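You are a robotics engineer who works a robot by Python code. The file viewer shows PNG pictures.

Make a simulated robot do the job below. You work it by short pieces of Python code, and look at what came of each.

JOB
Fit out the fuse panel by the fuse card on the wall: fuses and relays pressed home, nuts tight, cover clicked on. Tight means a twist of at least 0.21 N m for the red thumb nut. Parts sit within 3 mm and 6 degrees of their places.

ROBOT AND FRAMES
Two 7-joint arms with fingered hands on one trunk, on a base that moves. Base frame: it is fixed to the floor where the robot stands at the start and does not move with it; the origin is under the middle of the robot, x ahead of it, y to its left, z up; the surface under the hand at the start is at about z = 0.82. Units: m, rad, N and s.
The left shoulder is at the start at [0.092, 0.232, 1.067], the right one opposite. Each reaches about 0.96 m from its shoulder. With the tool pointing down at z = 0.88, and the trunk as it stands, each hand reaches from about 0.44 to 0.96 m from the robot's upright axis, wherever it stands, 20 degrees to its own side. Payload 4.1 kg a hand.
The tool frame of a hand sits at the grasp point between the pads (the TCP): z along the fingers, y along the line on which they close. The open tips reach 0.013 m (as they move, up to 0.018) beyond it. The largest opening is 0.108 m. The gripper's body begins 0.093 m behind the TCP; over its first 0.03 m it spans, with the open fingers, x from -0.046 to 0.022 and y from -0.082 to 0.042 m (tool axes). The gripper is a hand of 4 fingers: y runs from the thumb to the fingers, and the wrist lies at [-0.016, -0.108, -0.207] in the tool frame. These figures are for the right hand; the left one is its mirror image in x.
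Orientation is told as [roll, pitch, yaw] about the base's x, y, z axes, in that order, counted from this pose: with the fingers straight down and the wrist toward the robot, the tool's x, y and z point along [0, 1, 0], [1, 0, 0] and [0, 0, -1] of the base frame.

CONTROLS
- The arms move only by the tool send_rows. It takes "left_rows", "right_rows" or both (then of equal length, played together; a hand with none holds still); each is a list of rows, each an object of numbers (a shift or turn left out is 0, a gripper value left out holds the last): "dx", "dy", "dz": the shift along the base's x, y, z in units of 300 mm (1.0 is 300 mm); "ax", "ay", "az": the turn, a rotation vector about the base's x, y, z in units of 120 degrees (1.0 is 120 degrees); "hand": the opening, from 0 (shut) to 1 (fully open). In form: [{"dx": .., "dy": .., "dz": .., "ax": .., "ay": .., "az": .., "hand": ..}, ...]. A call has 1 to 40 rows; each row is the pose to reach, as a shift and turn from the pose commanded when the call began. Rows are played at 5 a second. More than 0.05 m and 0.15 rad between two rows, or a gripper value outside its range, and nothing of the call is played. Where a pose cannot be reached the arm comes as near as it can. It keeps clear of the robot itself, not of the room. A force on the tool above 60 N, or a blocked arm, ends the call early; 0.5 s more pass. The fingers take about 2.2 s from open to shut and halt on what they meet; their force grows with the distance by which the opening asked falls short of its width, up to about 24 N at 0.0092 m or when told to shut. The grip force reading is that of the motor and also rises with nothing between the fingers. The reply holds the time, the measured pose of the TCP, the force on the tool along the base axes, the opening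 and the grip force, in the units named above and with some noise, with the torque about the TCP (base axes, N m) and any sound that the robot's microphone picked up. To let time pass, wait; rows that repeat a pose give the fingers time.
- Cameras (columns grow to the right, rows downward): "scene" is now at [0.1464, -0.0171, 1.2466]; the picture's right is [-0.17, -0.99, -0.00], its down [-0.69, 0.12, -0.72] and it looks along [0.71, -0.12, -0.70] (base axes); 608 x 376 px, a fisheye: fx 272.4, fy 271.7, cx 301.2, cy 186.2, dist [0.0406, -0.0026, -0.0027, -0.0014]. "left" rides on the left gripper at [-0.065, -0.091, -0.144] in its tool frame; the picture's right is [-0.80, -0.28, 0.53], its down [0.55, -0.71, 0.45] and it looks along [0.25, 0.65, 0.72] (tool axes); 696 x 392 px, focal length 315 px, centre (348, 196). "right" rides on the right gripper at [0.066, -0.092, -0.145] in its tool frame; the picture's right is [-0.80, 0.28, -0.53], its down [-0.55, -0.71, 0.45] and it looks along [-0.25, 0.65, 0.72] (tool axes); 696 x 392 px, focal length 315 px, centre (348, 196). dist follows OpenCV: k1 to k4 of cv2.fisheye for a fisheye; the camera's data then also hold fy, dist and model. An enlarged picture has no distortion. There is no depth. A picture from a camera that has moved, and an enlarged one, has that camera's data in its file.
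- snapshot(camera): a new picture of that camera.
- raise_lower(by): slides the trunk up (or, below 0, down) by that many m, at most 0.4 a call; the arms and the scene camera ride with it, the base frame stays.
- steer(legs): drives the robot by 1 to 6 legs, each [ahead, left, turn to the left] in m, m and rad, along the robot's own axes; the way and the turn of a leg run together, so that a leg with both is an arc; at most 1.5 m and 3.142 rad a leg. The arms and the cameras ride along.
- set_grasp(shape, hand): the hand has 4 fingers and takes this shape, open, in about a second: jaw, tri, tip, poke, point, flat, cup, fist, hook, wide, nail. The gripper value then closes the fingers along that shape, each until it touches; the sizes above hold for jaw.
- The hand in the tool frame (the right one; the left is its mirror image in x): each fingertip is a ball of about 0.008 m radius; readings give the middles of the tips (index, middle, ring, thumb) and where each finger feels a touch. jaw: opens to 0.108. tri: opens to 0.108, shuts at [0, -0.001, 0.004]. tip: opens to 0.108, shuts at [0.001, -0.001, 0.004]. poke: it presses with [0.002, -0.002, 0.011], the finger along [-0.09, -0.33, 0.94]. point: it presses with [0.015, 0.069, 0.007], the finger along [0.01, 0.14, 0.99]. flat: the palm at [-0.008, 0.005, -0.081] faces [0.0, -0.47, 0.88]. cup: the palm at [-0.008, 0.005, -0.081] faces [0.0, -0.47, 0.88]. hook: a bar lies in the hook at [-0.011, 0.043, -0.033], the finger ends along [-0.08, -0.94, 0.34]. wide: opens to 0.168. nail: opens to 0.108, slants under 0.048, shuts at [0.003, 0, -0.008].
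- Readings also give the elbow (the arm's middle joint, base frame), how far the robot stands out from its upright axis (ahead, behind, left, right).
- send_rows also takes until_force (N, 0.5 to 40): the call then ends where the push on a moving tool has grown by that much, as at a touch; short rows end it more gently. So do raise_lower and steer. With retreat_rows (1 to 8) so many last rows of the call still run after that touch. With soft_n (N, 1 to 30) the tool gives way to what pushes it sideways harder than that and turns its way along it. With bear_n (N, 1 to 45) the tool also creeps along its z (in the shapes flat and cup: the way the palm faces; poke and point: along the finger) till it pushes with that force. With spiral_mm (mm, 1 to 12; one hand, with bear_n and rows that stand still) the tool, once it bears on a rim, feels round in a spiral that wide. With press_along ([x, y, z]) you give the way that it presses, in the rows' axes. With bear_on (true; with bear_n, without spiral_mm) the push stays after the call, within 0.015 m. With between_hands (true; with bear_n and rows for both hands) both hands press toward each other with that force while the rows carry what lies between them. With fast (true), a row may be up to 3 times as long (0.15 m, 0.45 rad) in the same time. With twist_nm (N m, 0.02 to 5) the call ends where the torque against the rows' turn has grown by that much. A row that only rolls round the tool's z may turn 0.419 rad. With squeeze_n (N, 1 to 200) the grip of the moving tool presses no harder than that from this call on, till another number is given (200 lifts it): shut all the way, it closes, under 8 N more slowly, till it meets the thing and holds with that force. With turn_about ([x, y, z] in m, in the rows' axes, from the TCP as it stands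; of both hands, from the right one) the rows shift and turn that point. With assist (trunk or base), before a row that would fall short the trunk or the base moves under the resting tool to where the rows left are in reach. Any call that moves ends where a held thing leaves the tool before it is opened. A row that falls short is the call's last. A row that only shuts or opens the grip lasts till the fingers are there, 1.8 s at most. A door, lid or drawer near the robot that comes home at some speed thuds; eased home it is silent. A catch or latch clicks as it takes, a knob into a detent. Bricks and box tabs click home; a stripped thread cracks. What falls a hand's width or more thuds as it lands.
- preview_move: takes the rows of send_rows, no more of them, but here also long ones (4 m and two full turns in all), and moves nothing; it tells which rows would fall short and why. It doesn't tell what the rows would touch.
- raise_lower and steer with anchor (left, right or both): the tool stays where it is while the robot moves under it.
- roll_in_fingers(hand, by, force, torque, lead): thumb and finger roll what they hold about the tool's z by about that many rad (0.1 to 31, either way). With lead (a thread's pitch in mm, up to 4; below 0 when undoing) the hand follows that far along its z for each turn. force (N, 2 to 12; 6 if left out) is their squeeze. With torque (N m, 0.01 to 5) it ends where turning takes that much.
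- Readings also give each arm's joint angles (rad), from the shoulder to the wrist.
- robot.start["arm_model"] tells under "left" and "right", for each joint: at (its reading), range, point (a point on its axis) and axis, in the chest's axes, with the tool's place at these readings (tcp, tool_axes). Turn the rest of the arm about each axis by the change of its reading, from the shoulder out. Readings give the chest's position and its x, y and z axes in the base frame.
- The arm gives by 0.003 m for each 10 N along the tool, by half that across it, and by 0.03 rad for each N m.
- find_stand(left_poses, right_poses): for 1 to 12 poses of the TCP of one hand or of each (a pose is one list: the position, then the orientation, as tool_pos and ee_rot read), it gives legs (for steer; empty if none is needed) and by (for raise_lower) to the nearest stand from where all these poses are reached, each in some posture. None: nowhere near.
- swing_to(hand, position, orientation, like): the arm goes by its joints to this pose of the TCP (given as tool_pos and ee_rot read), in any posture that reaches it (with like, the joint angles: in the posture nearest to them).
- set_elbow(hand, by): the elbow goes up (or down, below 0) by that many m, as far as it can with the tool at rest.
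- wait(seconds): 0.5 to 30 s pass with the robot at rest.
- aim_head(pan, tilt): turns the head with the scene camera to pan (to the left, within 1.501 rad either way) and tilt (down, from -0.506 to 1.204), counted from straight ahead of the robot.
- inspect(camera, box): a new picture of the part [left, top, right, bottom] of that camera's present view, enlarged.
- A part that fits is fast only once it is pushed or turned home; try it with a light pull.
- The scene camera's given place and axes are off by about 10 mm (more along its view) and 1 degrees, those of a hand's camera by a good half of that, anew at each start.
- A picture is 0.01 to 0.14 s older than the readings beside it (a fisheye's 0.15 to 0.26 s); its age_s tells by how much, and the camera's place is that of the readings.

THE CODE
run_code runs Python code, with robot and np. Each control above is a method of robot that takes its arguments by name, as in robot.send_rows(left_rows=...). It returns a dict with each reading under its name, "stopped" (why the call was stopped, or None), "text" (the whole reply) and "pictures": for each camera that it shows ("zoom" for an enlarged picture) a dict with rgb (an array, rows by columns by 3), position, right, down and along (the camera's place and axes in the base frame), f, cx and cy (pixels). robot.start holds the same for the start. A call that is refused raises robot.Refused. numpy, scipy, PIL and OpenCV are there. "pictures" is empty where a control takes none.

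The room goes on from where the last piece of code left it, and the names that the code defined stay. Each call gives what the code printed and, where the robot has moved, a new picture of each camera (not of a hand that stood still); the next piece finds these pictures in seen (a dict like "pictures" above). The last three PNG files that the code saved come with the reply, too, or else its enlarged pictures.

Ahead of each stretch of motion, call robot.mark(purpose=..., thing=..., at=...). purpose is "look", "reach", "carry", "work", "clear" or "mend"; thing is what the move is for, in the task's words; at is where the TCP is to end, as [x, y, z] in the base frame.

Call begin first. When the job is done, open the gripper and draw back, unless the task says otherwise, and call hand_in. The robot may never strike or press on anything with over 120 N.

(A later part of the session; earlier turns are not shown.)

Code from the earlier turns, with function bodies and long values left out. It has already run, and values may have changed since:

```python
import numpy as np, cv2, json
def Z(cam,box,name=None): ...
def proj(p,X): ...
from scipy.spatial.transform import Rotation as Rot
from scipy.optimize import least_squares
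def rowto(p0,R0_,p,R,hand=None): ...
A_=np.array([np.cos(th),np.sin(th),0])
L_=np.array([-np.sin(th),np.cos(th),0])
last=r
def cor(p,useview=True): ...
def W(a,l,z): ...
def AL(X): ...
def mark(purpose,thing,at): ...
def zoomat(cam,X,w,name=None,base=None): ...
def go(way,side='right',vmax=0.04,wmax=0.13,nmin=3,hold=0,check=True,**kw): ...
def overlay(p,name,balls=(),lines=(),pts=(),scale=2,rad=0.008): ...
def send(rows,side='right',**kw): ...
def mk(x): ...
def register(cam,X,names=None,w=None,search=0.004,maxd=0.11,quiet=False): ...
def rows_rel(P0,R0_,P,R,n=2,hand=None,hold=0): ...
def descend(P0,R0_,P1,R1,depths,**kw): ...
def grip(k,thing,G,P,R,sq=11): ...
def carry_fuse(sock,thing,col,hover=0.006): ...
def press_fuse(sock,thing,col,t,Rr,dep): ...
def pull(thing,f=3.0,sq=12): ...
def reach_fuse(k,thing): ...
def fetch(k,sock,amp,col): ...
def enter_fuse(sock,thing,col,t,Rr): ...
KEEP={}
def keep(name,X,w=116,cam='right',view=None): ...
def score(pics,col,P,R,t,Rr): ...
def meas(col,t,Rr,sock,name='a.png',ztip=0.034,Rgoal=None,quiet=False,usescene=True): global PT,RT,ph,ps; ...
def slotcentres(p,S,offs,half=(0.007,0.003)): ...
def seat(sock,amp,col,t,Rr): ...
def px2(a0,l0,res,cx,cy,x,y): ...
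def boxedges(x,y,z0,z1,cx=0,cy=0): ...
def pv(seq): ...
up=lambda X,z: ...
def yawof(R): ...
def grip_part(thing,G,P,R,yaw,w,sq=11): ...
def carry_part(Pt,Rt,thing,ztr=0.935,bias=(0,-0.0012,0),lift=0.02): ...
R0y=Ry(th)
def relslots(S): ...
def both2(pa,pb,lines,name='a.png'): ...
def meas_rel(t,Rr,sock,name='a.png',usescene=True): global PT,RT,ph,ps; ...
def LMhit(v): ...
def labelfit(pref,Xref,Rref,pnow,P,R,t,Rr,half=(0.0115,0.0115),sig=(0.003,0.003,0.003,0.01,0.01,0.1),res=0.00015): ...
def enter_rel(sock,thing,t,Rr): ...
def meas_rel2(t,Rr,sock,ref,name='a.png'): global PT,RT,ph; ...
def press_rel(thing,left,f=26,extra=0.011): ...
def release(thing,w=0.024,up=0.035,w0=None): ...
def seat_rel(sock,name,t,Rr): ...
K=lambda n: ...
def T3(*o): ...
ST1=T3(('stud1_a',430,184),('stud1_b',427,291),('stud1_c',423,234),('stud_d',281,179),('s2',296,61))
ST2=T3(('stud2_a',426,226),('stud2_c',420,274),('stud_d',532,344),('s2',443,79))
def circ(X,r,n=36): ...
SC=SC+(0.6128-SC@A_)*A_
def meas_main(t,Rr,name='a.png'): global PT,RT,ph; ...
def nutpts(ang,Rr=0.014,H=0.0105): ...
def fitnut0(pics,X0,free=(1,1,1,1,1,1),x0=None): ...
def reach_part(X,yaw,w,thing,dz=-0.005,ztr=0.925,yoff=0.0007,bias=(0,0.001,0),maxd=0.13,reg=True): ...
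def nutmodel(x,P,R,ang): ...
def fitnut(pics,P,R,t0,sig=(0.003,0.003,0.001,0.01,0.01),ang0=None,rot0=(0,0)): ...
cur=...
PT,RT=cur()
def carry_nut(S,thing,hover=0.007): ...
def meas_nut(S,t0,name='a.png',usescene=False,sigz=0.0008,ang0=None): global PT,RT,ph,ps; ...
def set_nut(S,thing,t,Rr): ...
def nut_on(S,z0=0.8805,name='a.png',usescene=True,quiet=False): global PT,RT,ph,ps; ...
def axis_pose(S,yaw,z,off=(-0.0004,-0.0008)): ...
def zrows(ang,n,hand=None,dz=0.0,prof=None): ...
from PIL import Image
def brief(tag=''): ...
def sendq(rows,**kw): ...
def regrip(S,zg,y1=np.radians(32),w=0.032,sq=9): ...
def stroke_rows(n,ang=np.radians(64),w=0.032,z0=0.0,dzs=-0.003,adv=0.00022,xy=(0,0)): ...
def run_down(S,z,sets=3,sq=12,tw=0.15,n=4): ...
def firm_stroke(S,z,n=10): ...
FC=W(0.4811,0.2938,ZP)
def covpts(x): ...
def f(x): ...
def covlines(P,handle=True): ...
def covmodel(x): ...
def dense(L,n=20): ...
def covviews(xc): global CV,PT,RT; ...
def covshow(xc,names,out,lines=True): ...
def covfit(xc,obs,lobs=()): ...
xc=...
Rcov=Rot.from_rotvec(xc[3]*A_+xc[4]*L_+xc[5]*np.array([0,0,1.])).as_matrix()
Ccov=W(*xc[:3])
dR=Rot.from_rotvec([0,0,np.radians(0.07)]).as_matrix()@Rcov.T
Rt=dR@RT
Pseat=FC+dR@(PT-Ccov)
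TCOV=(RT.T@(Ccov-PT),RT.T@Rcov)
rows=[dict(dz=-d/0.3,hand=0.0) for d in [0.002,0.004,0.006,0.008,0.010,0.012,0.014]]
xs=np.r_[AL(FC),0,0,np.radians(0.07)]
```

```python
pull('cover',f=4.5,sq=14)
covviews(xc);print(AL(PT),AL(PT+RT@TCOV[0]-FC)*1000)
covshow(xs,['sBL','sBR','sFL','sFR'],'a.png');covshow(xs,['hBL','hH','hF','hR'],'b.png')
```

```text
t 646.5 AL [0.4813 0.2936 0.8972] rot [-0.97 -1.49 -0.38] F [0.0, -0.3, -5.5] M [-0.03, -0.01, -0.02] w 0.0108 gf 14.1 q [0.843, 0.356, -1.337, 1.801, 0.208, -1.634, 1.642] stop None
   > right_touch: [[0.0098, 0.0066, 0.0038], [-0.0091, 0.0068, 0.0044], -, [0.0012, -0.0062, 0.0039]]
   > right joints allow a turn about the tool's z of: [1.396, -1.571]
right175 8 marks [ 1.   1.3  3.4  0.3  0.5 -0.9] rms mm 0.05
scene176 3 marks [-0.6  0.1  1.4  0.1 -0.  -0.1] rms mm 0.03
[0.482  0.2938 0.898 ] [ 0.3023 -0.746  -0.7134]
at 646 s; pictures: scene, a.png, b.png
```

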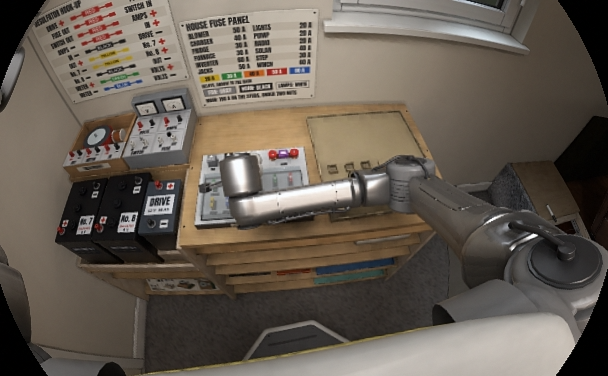

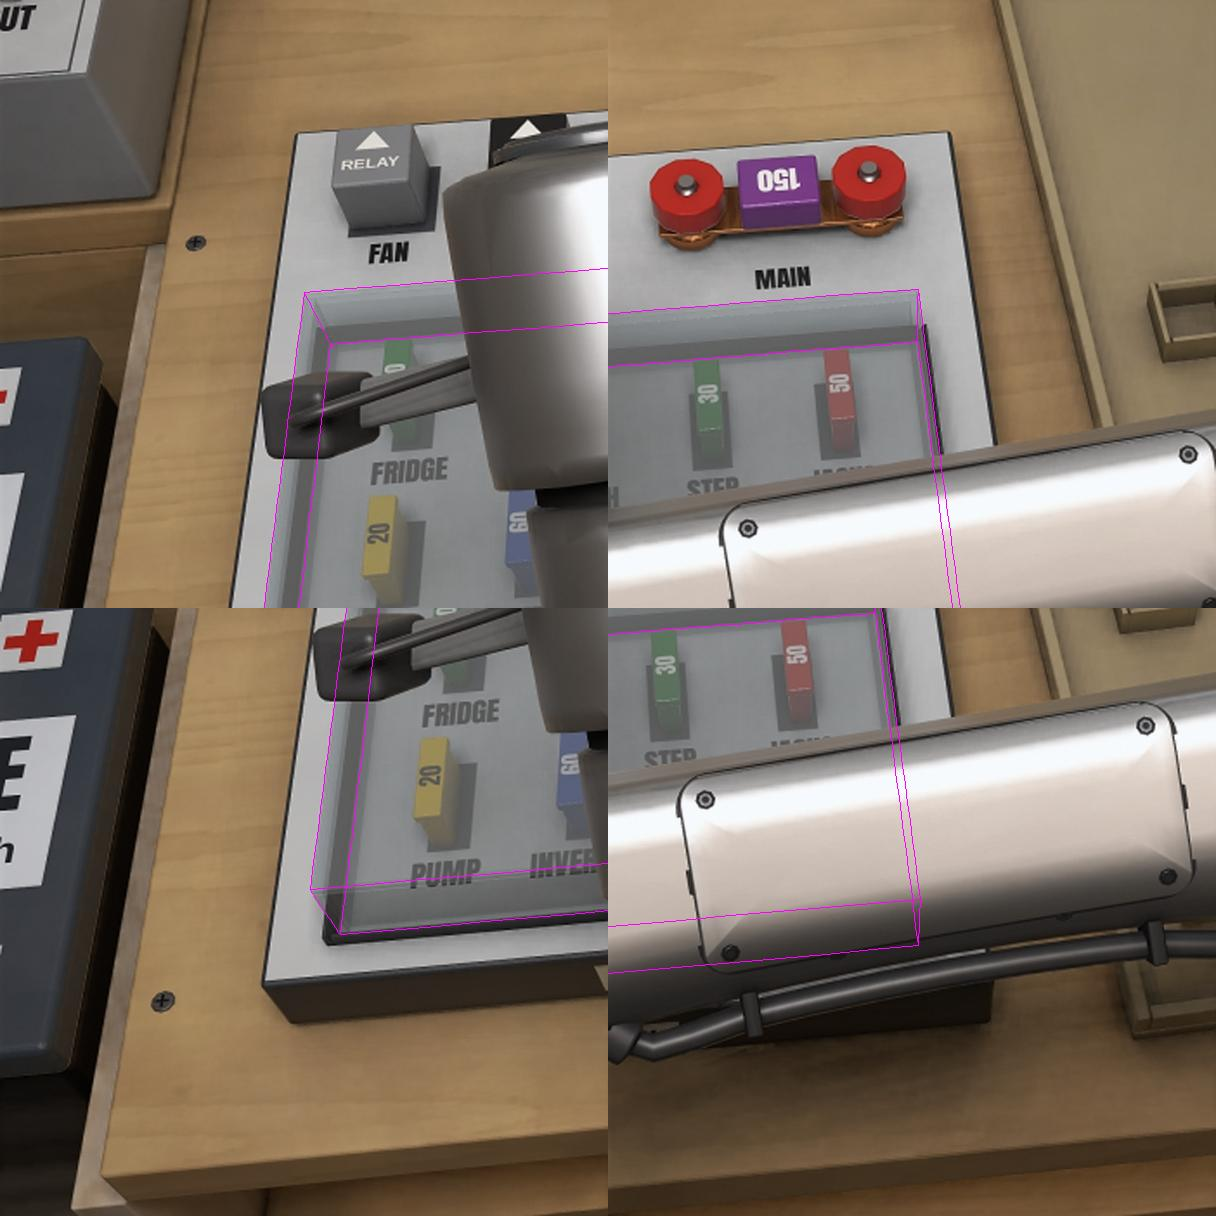

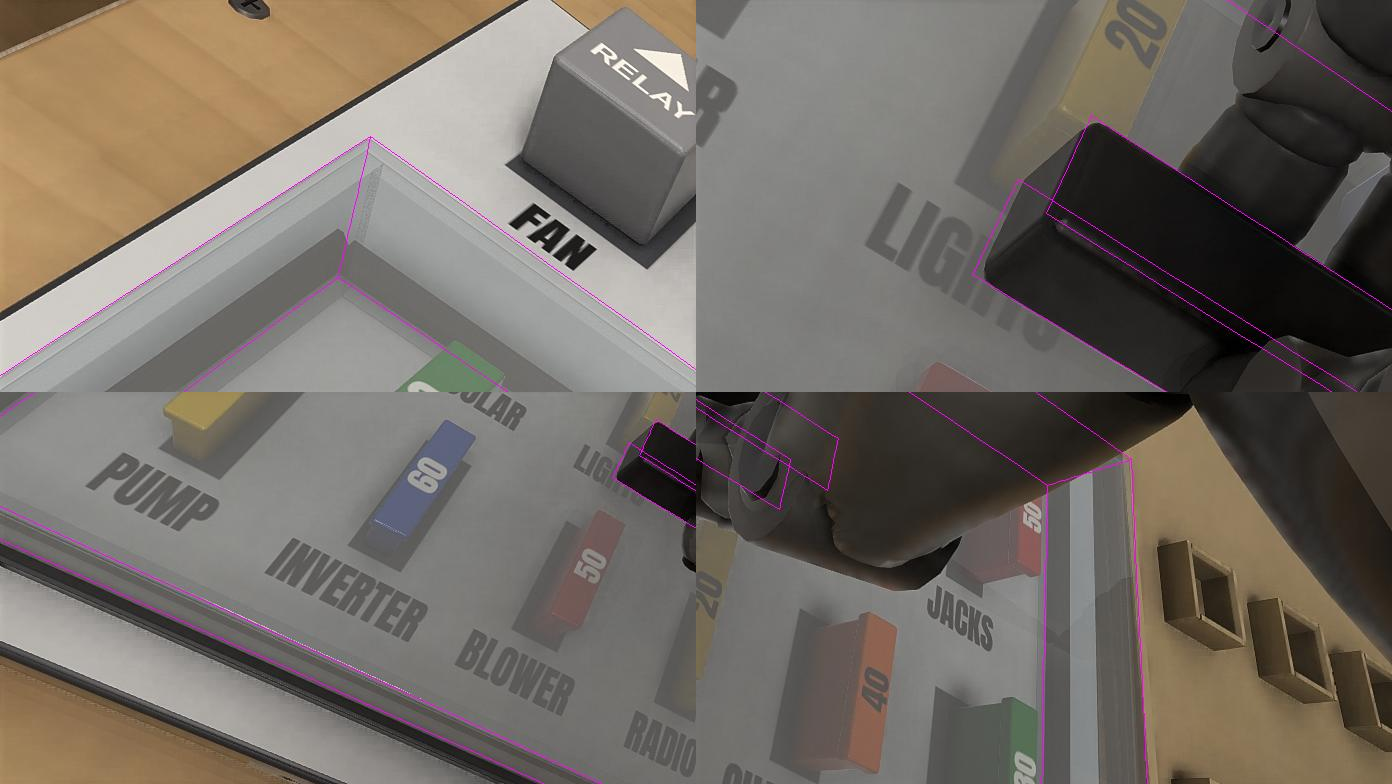

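```python
release('cover',w=0.032,up=0.035,w0=0.022)
P,R=cur();Pe=W(0.50,-0.06,1.03);mark('clear','cover',Pe)
go([(P+W(0.0,-0.04,0.04),R0y,0.5),(Pe,R0y,1.0,0.035)])
vs=register('scene',FC,maxd=0.35)
p=zoomat('scene',W(0.52,0.294,0.86),140);p['view']=vs;KEEP['final']=p
Image.fromarray(p['rgb']).resize((1216,1216),Image.BICUBIC).save('a.png')
Image.fromarray(Z('scene',[182,0,322,140],None)['rgb']).resize((1216,1216),Image.BICUBIC).save('b.png')
p=zoomat('scene',up(SC,0.868),40);p['view']=vs;Image.fromarray(p['rgb']).resize((1216,1216),Image.BICUBIC).save('c.png')
```

```text
t 648.0 AL [0.4802 0.2948 0.935 ] rot [-0.86 -1.49 -0.27] F [-0.3, 0.1, 0.3] M [-0.02, -0.02, -0.01] w 0.0316 gf 0.1 q [0.869, 0.361, -1.286, 1.868, 0.243, -1.71, 1.618] stop None
   > right joints allow a turn about the tool's z of: [0.524, -4.538]
t 651.1 AL [ 0.4996 -0.0627  1.0281] rot [-0.06  0.17 -0.04] F [0.3, 0.1, -0.2] M [0.01, 0.0, 0.01] w 0.0981 gf 0.1 q [0.538, 1.288, -0.836, 2.314, 0.583, -1.281, 1.314] stop None
   > right joints allow a turn about the tool's z of: [1.571, -4.189]
scene177 8 marks [-0.7  0.2  1.6 -0.2 -0.1  0.2] rms mm 0.04
at 651 s; pictures: scene, right, a.png, b.png, c.png
```

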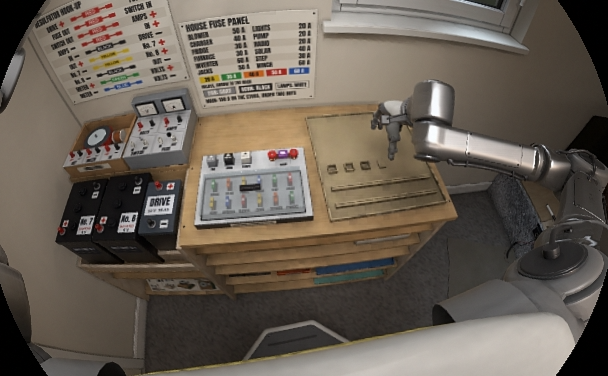

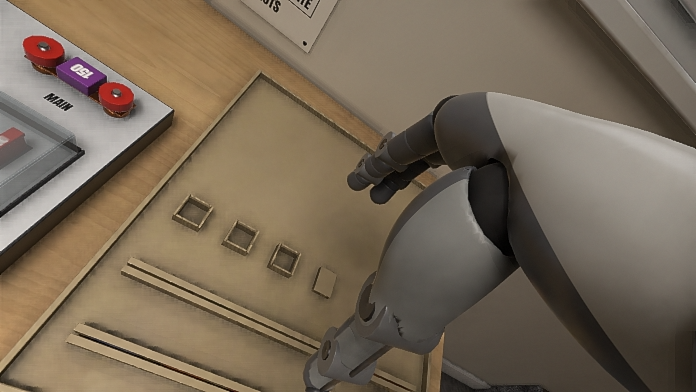

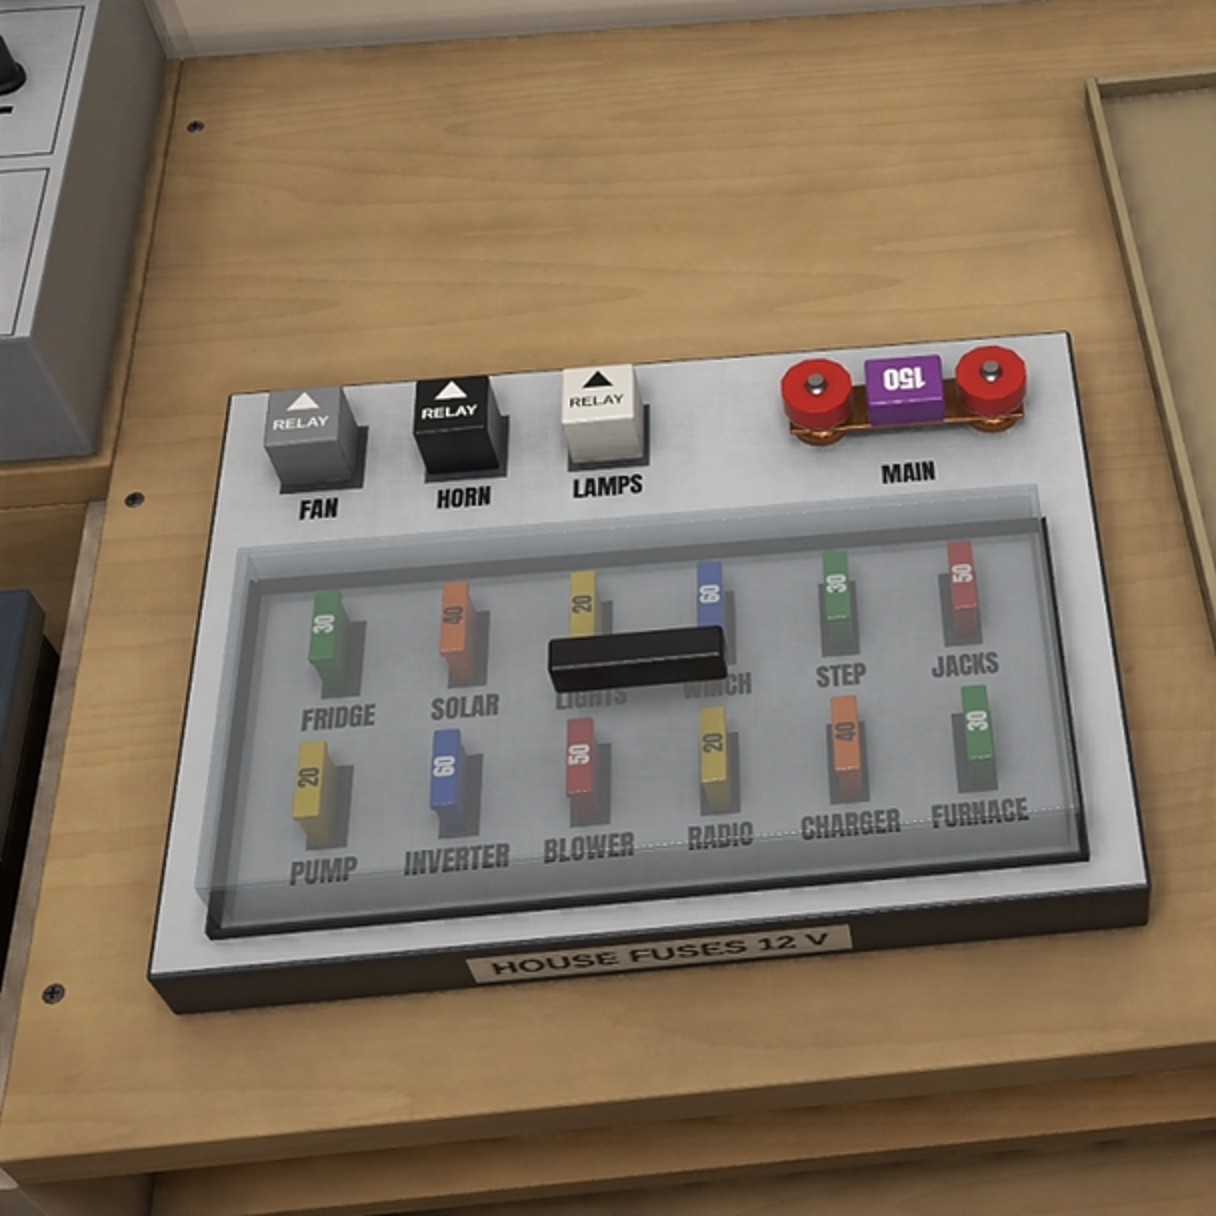

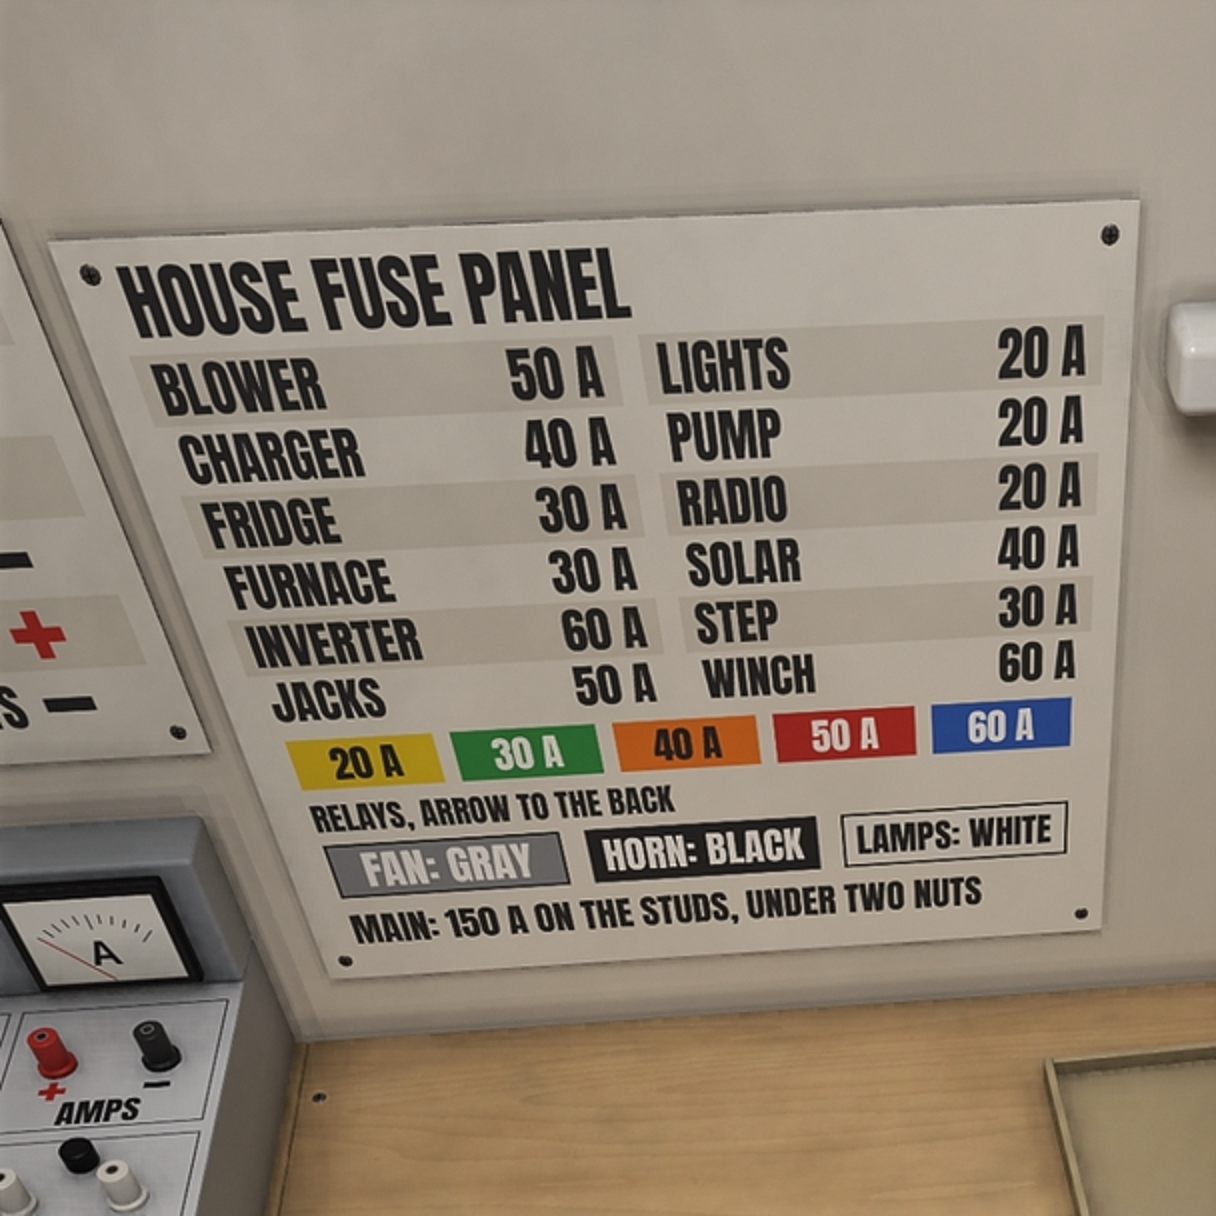

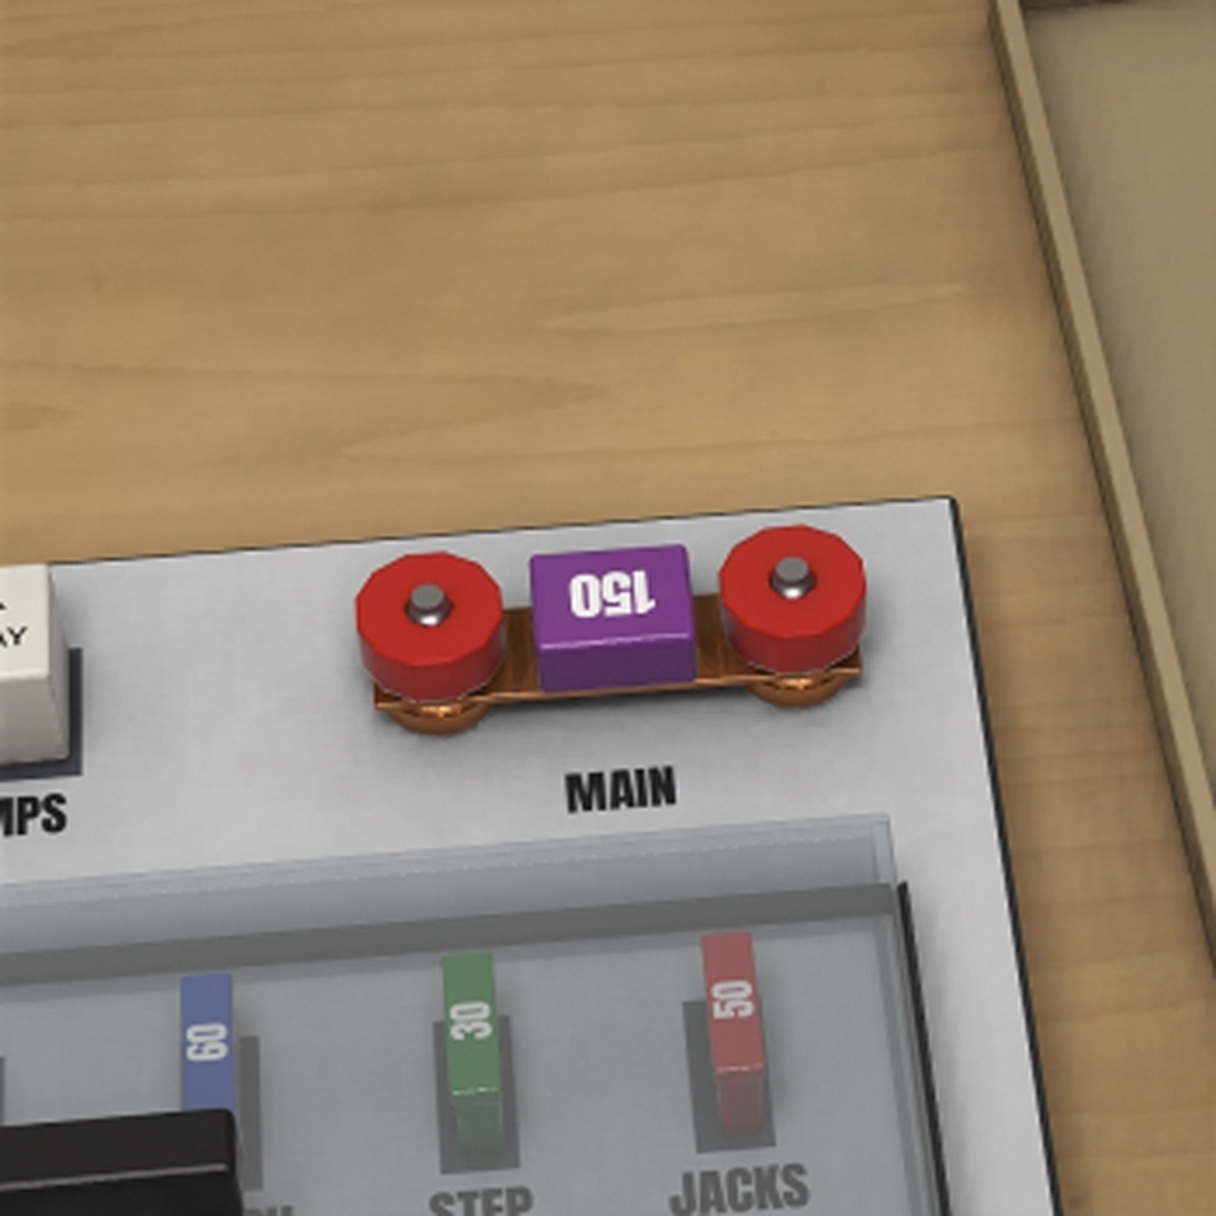

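```python
vh=register('right',SC,maxd=0.3)
ph=zoomat('right',up(SC,0.87),130);ph['view']=vh;L=[]
for S in (ST1,ST2):
    x,ang,lines=fitnut([ph],up(S,0.877),R0y,np.zeros(3),sig=(0.001,0.001,0.001,0.004,0.004));L+=lines
overlay(ph,'a.png',lines=L)
Image.fromarray(ph['rgb']).resize((1392,784),Image.BICUBIC).save('b.png')
```

```text
right178 1 marks [-0.4  1.6  0.3 -0.2 -0.  -0.2] rms mm 0.01
nut top centre (tool mm) [0.27 0.56 0.05] tilt [-0.  0.] vertex angle 15.7 [0.47]
nut top centre (tool mm) [ 0.22 -0.18 -0.56] tilt [0.1 0. ] vertex angle 13.2 [0.87]
at 651 s; pictures: a.png, b.png
```

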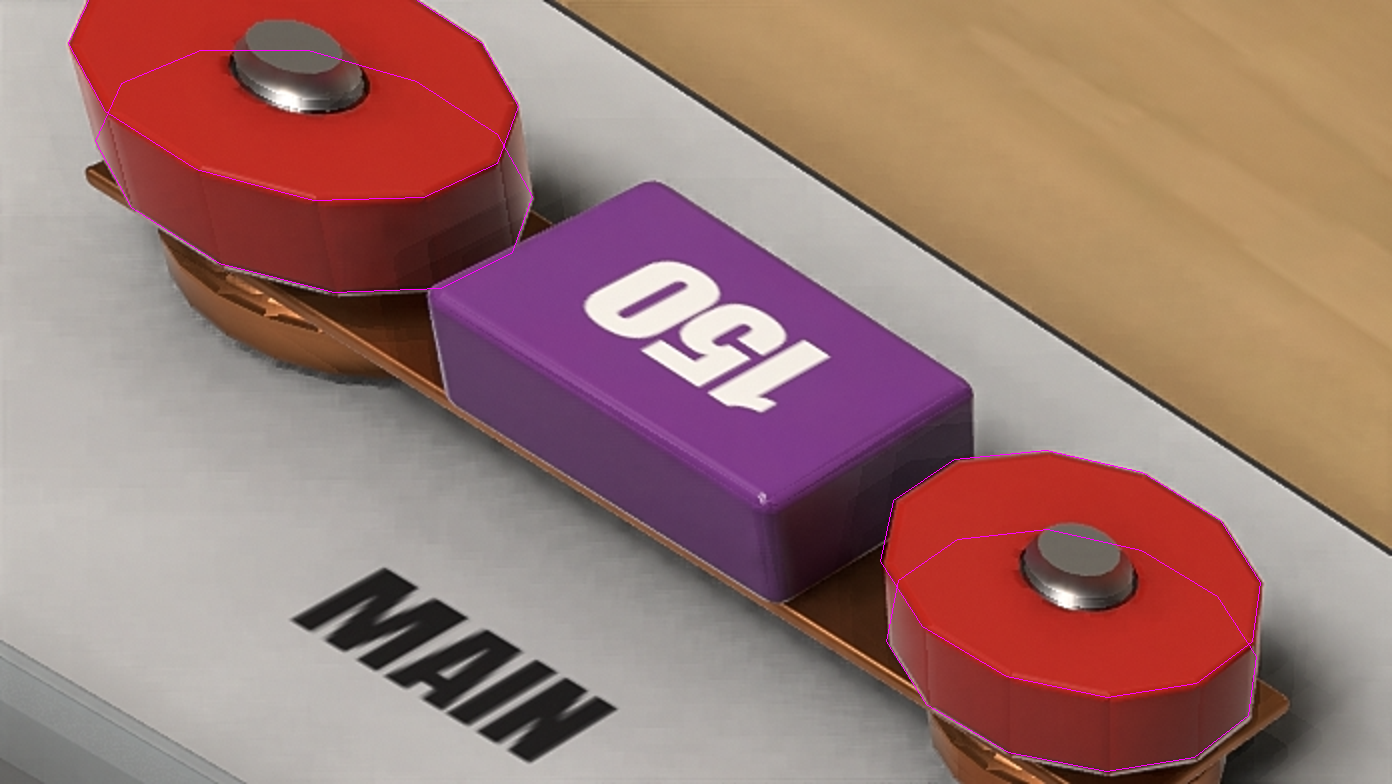

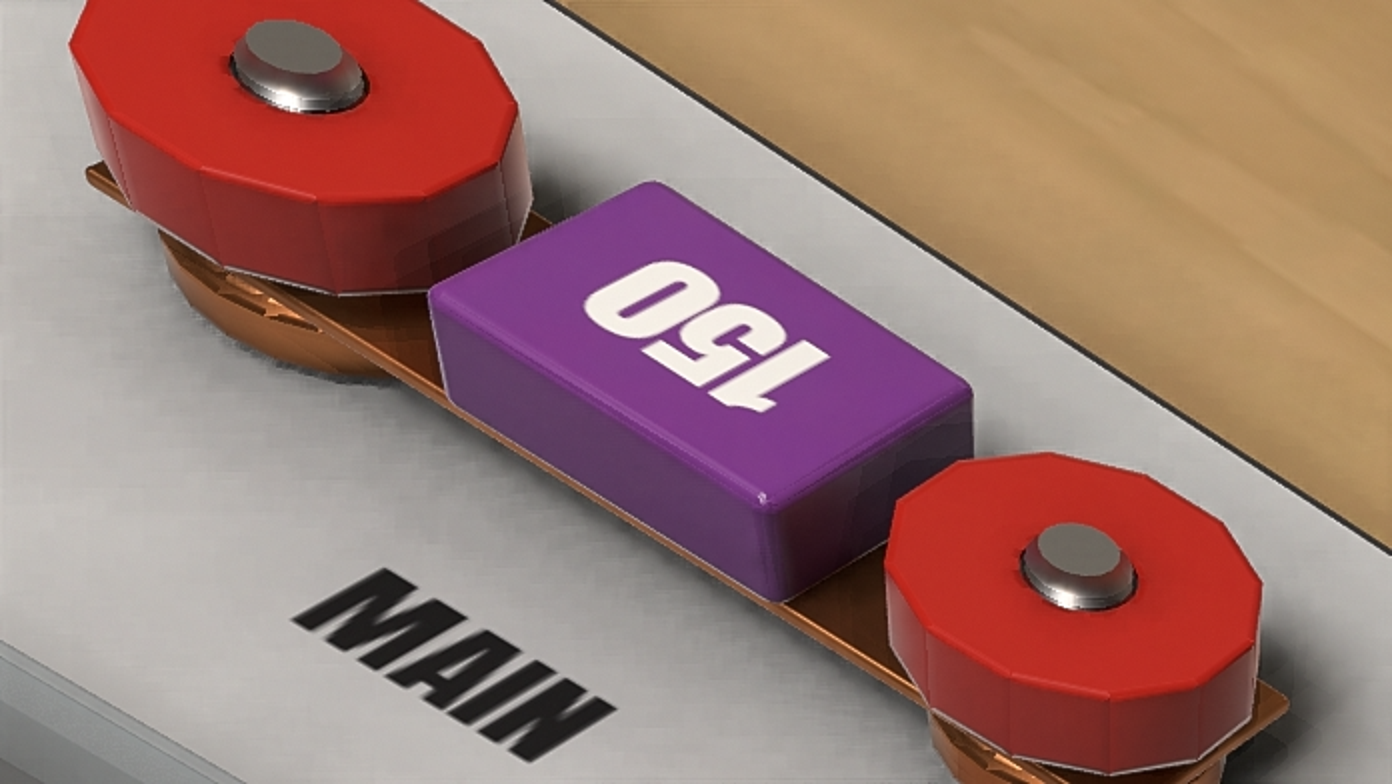

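Request:
hand_in()

```text
Handed in.
```

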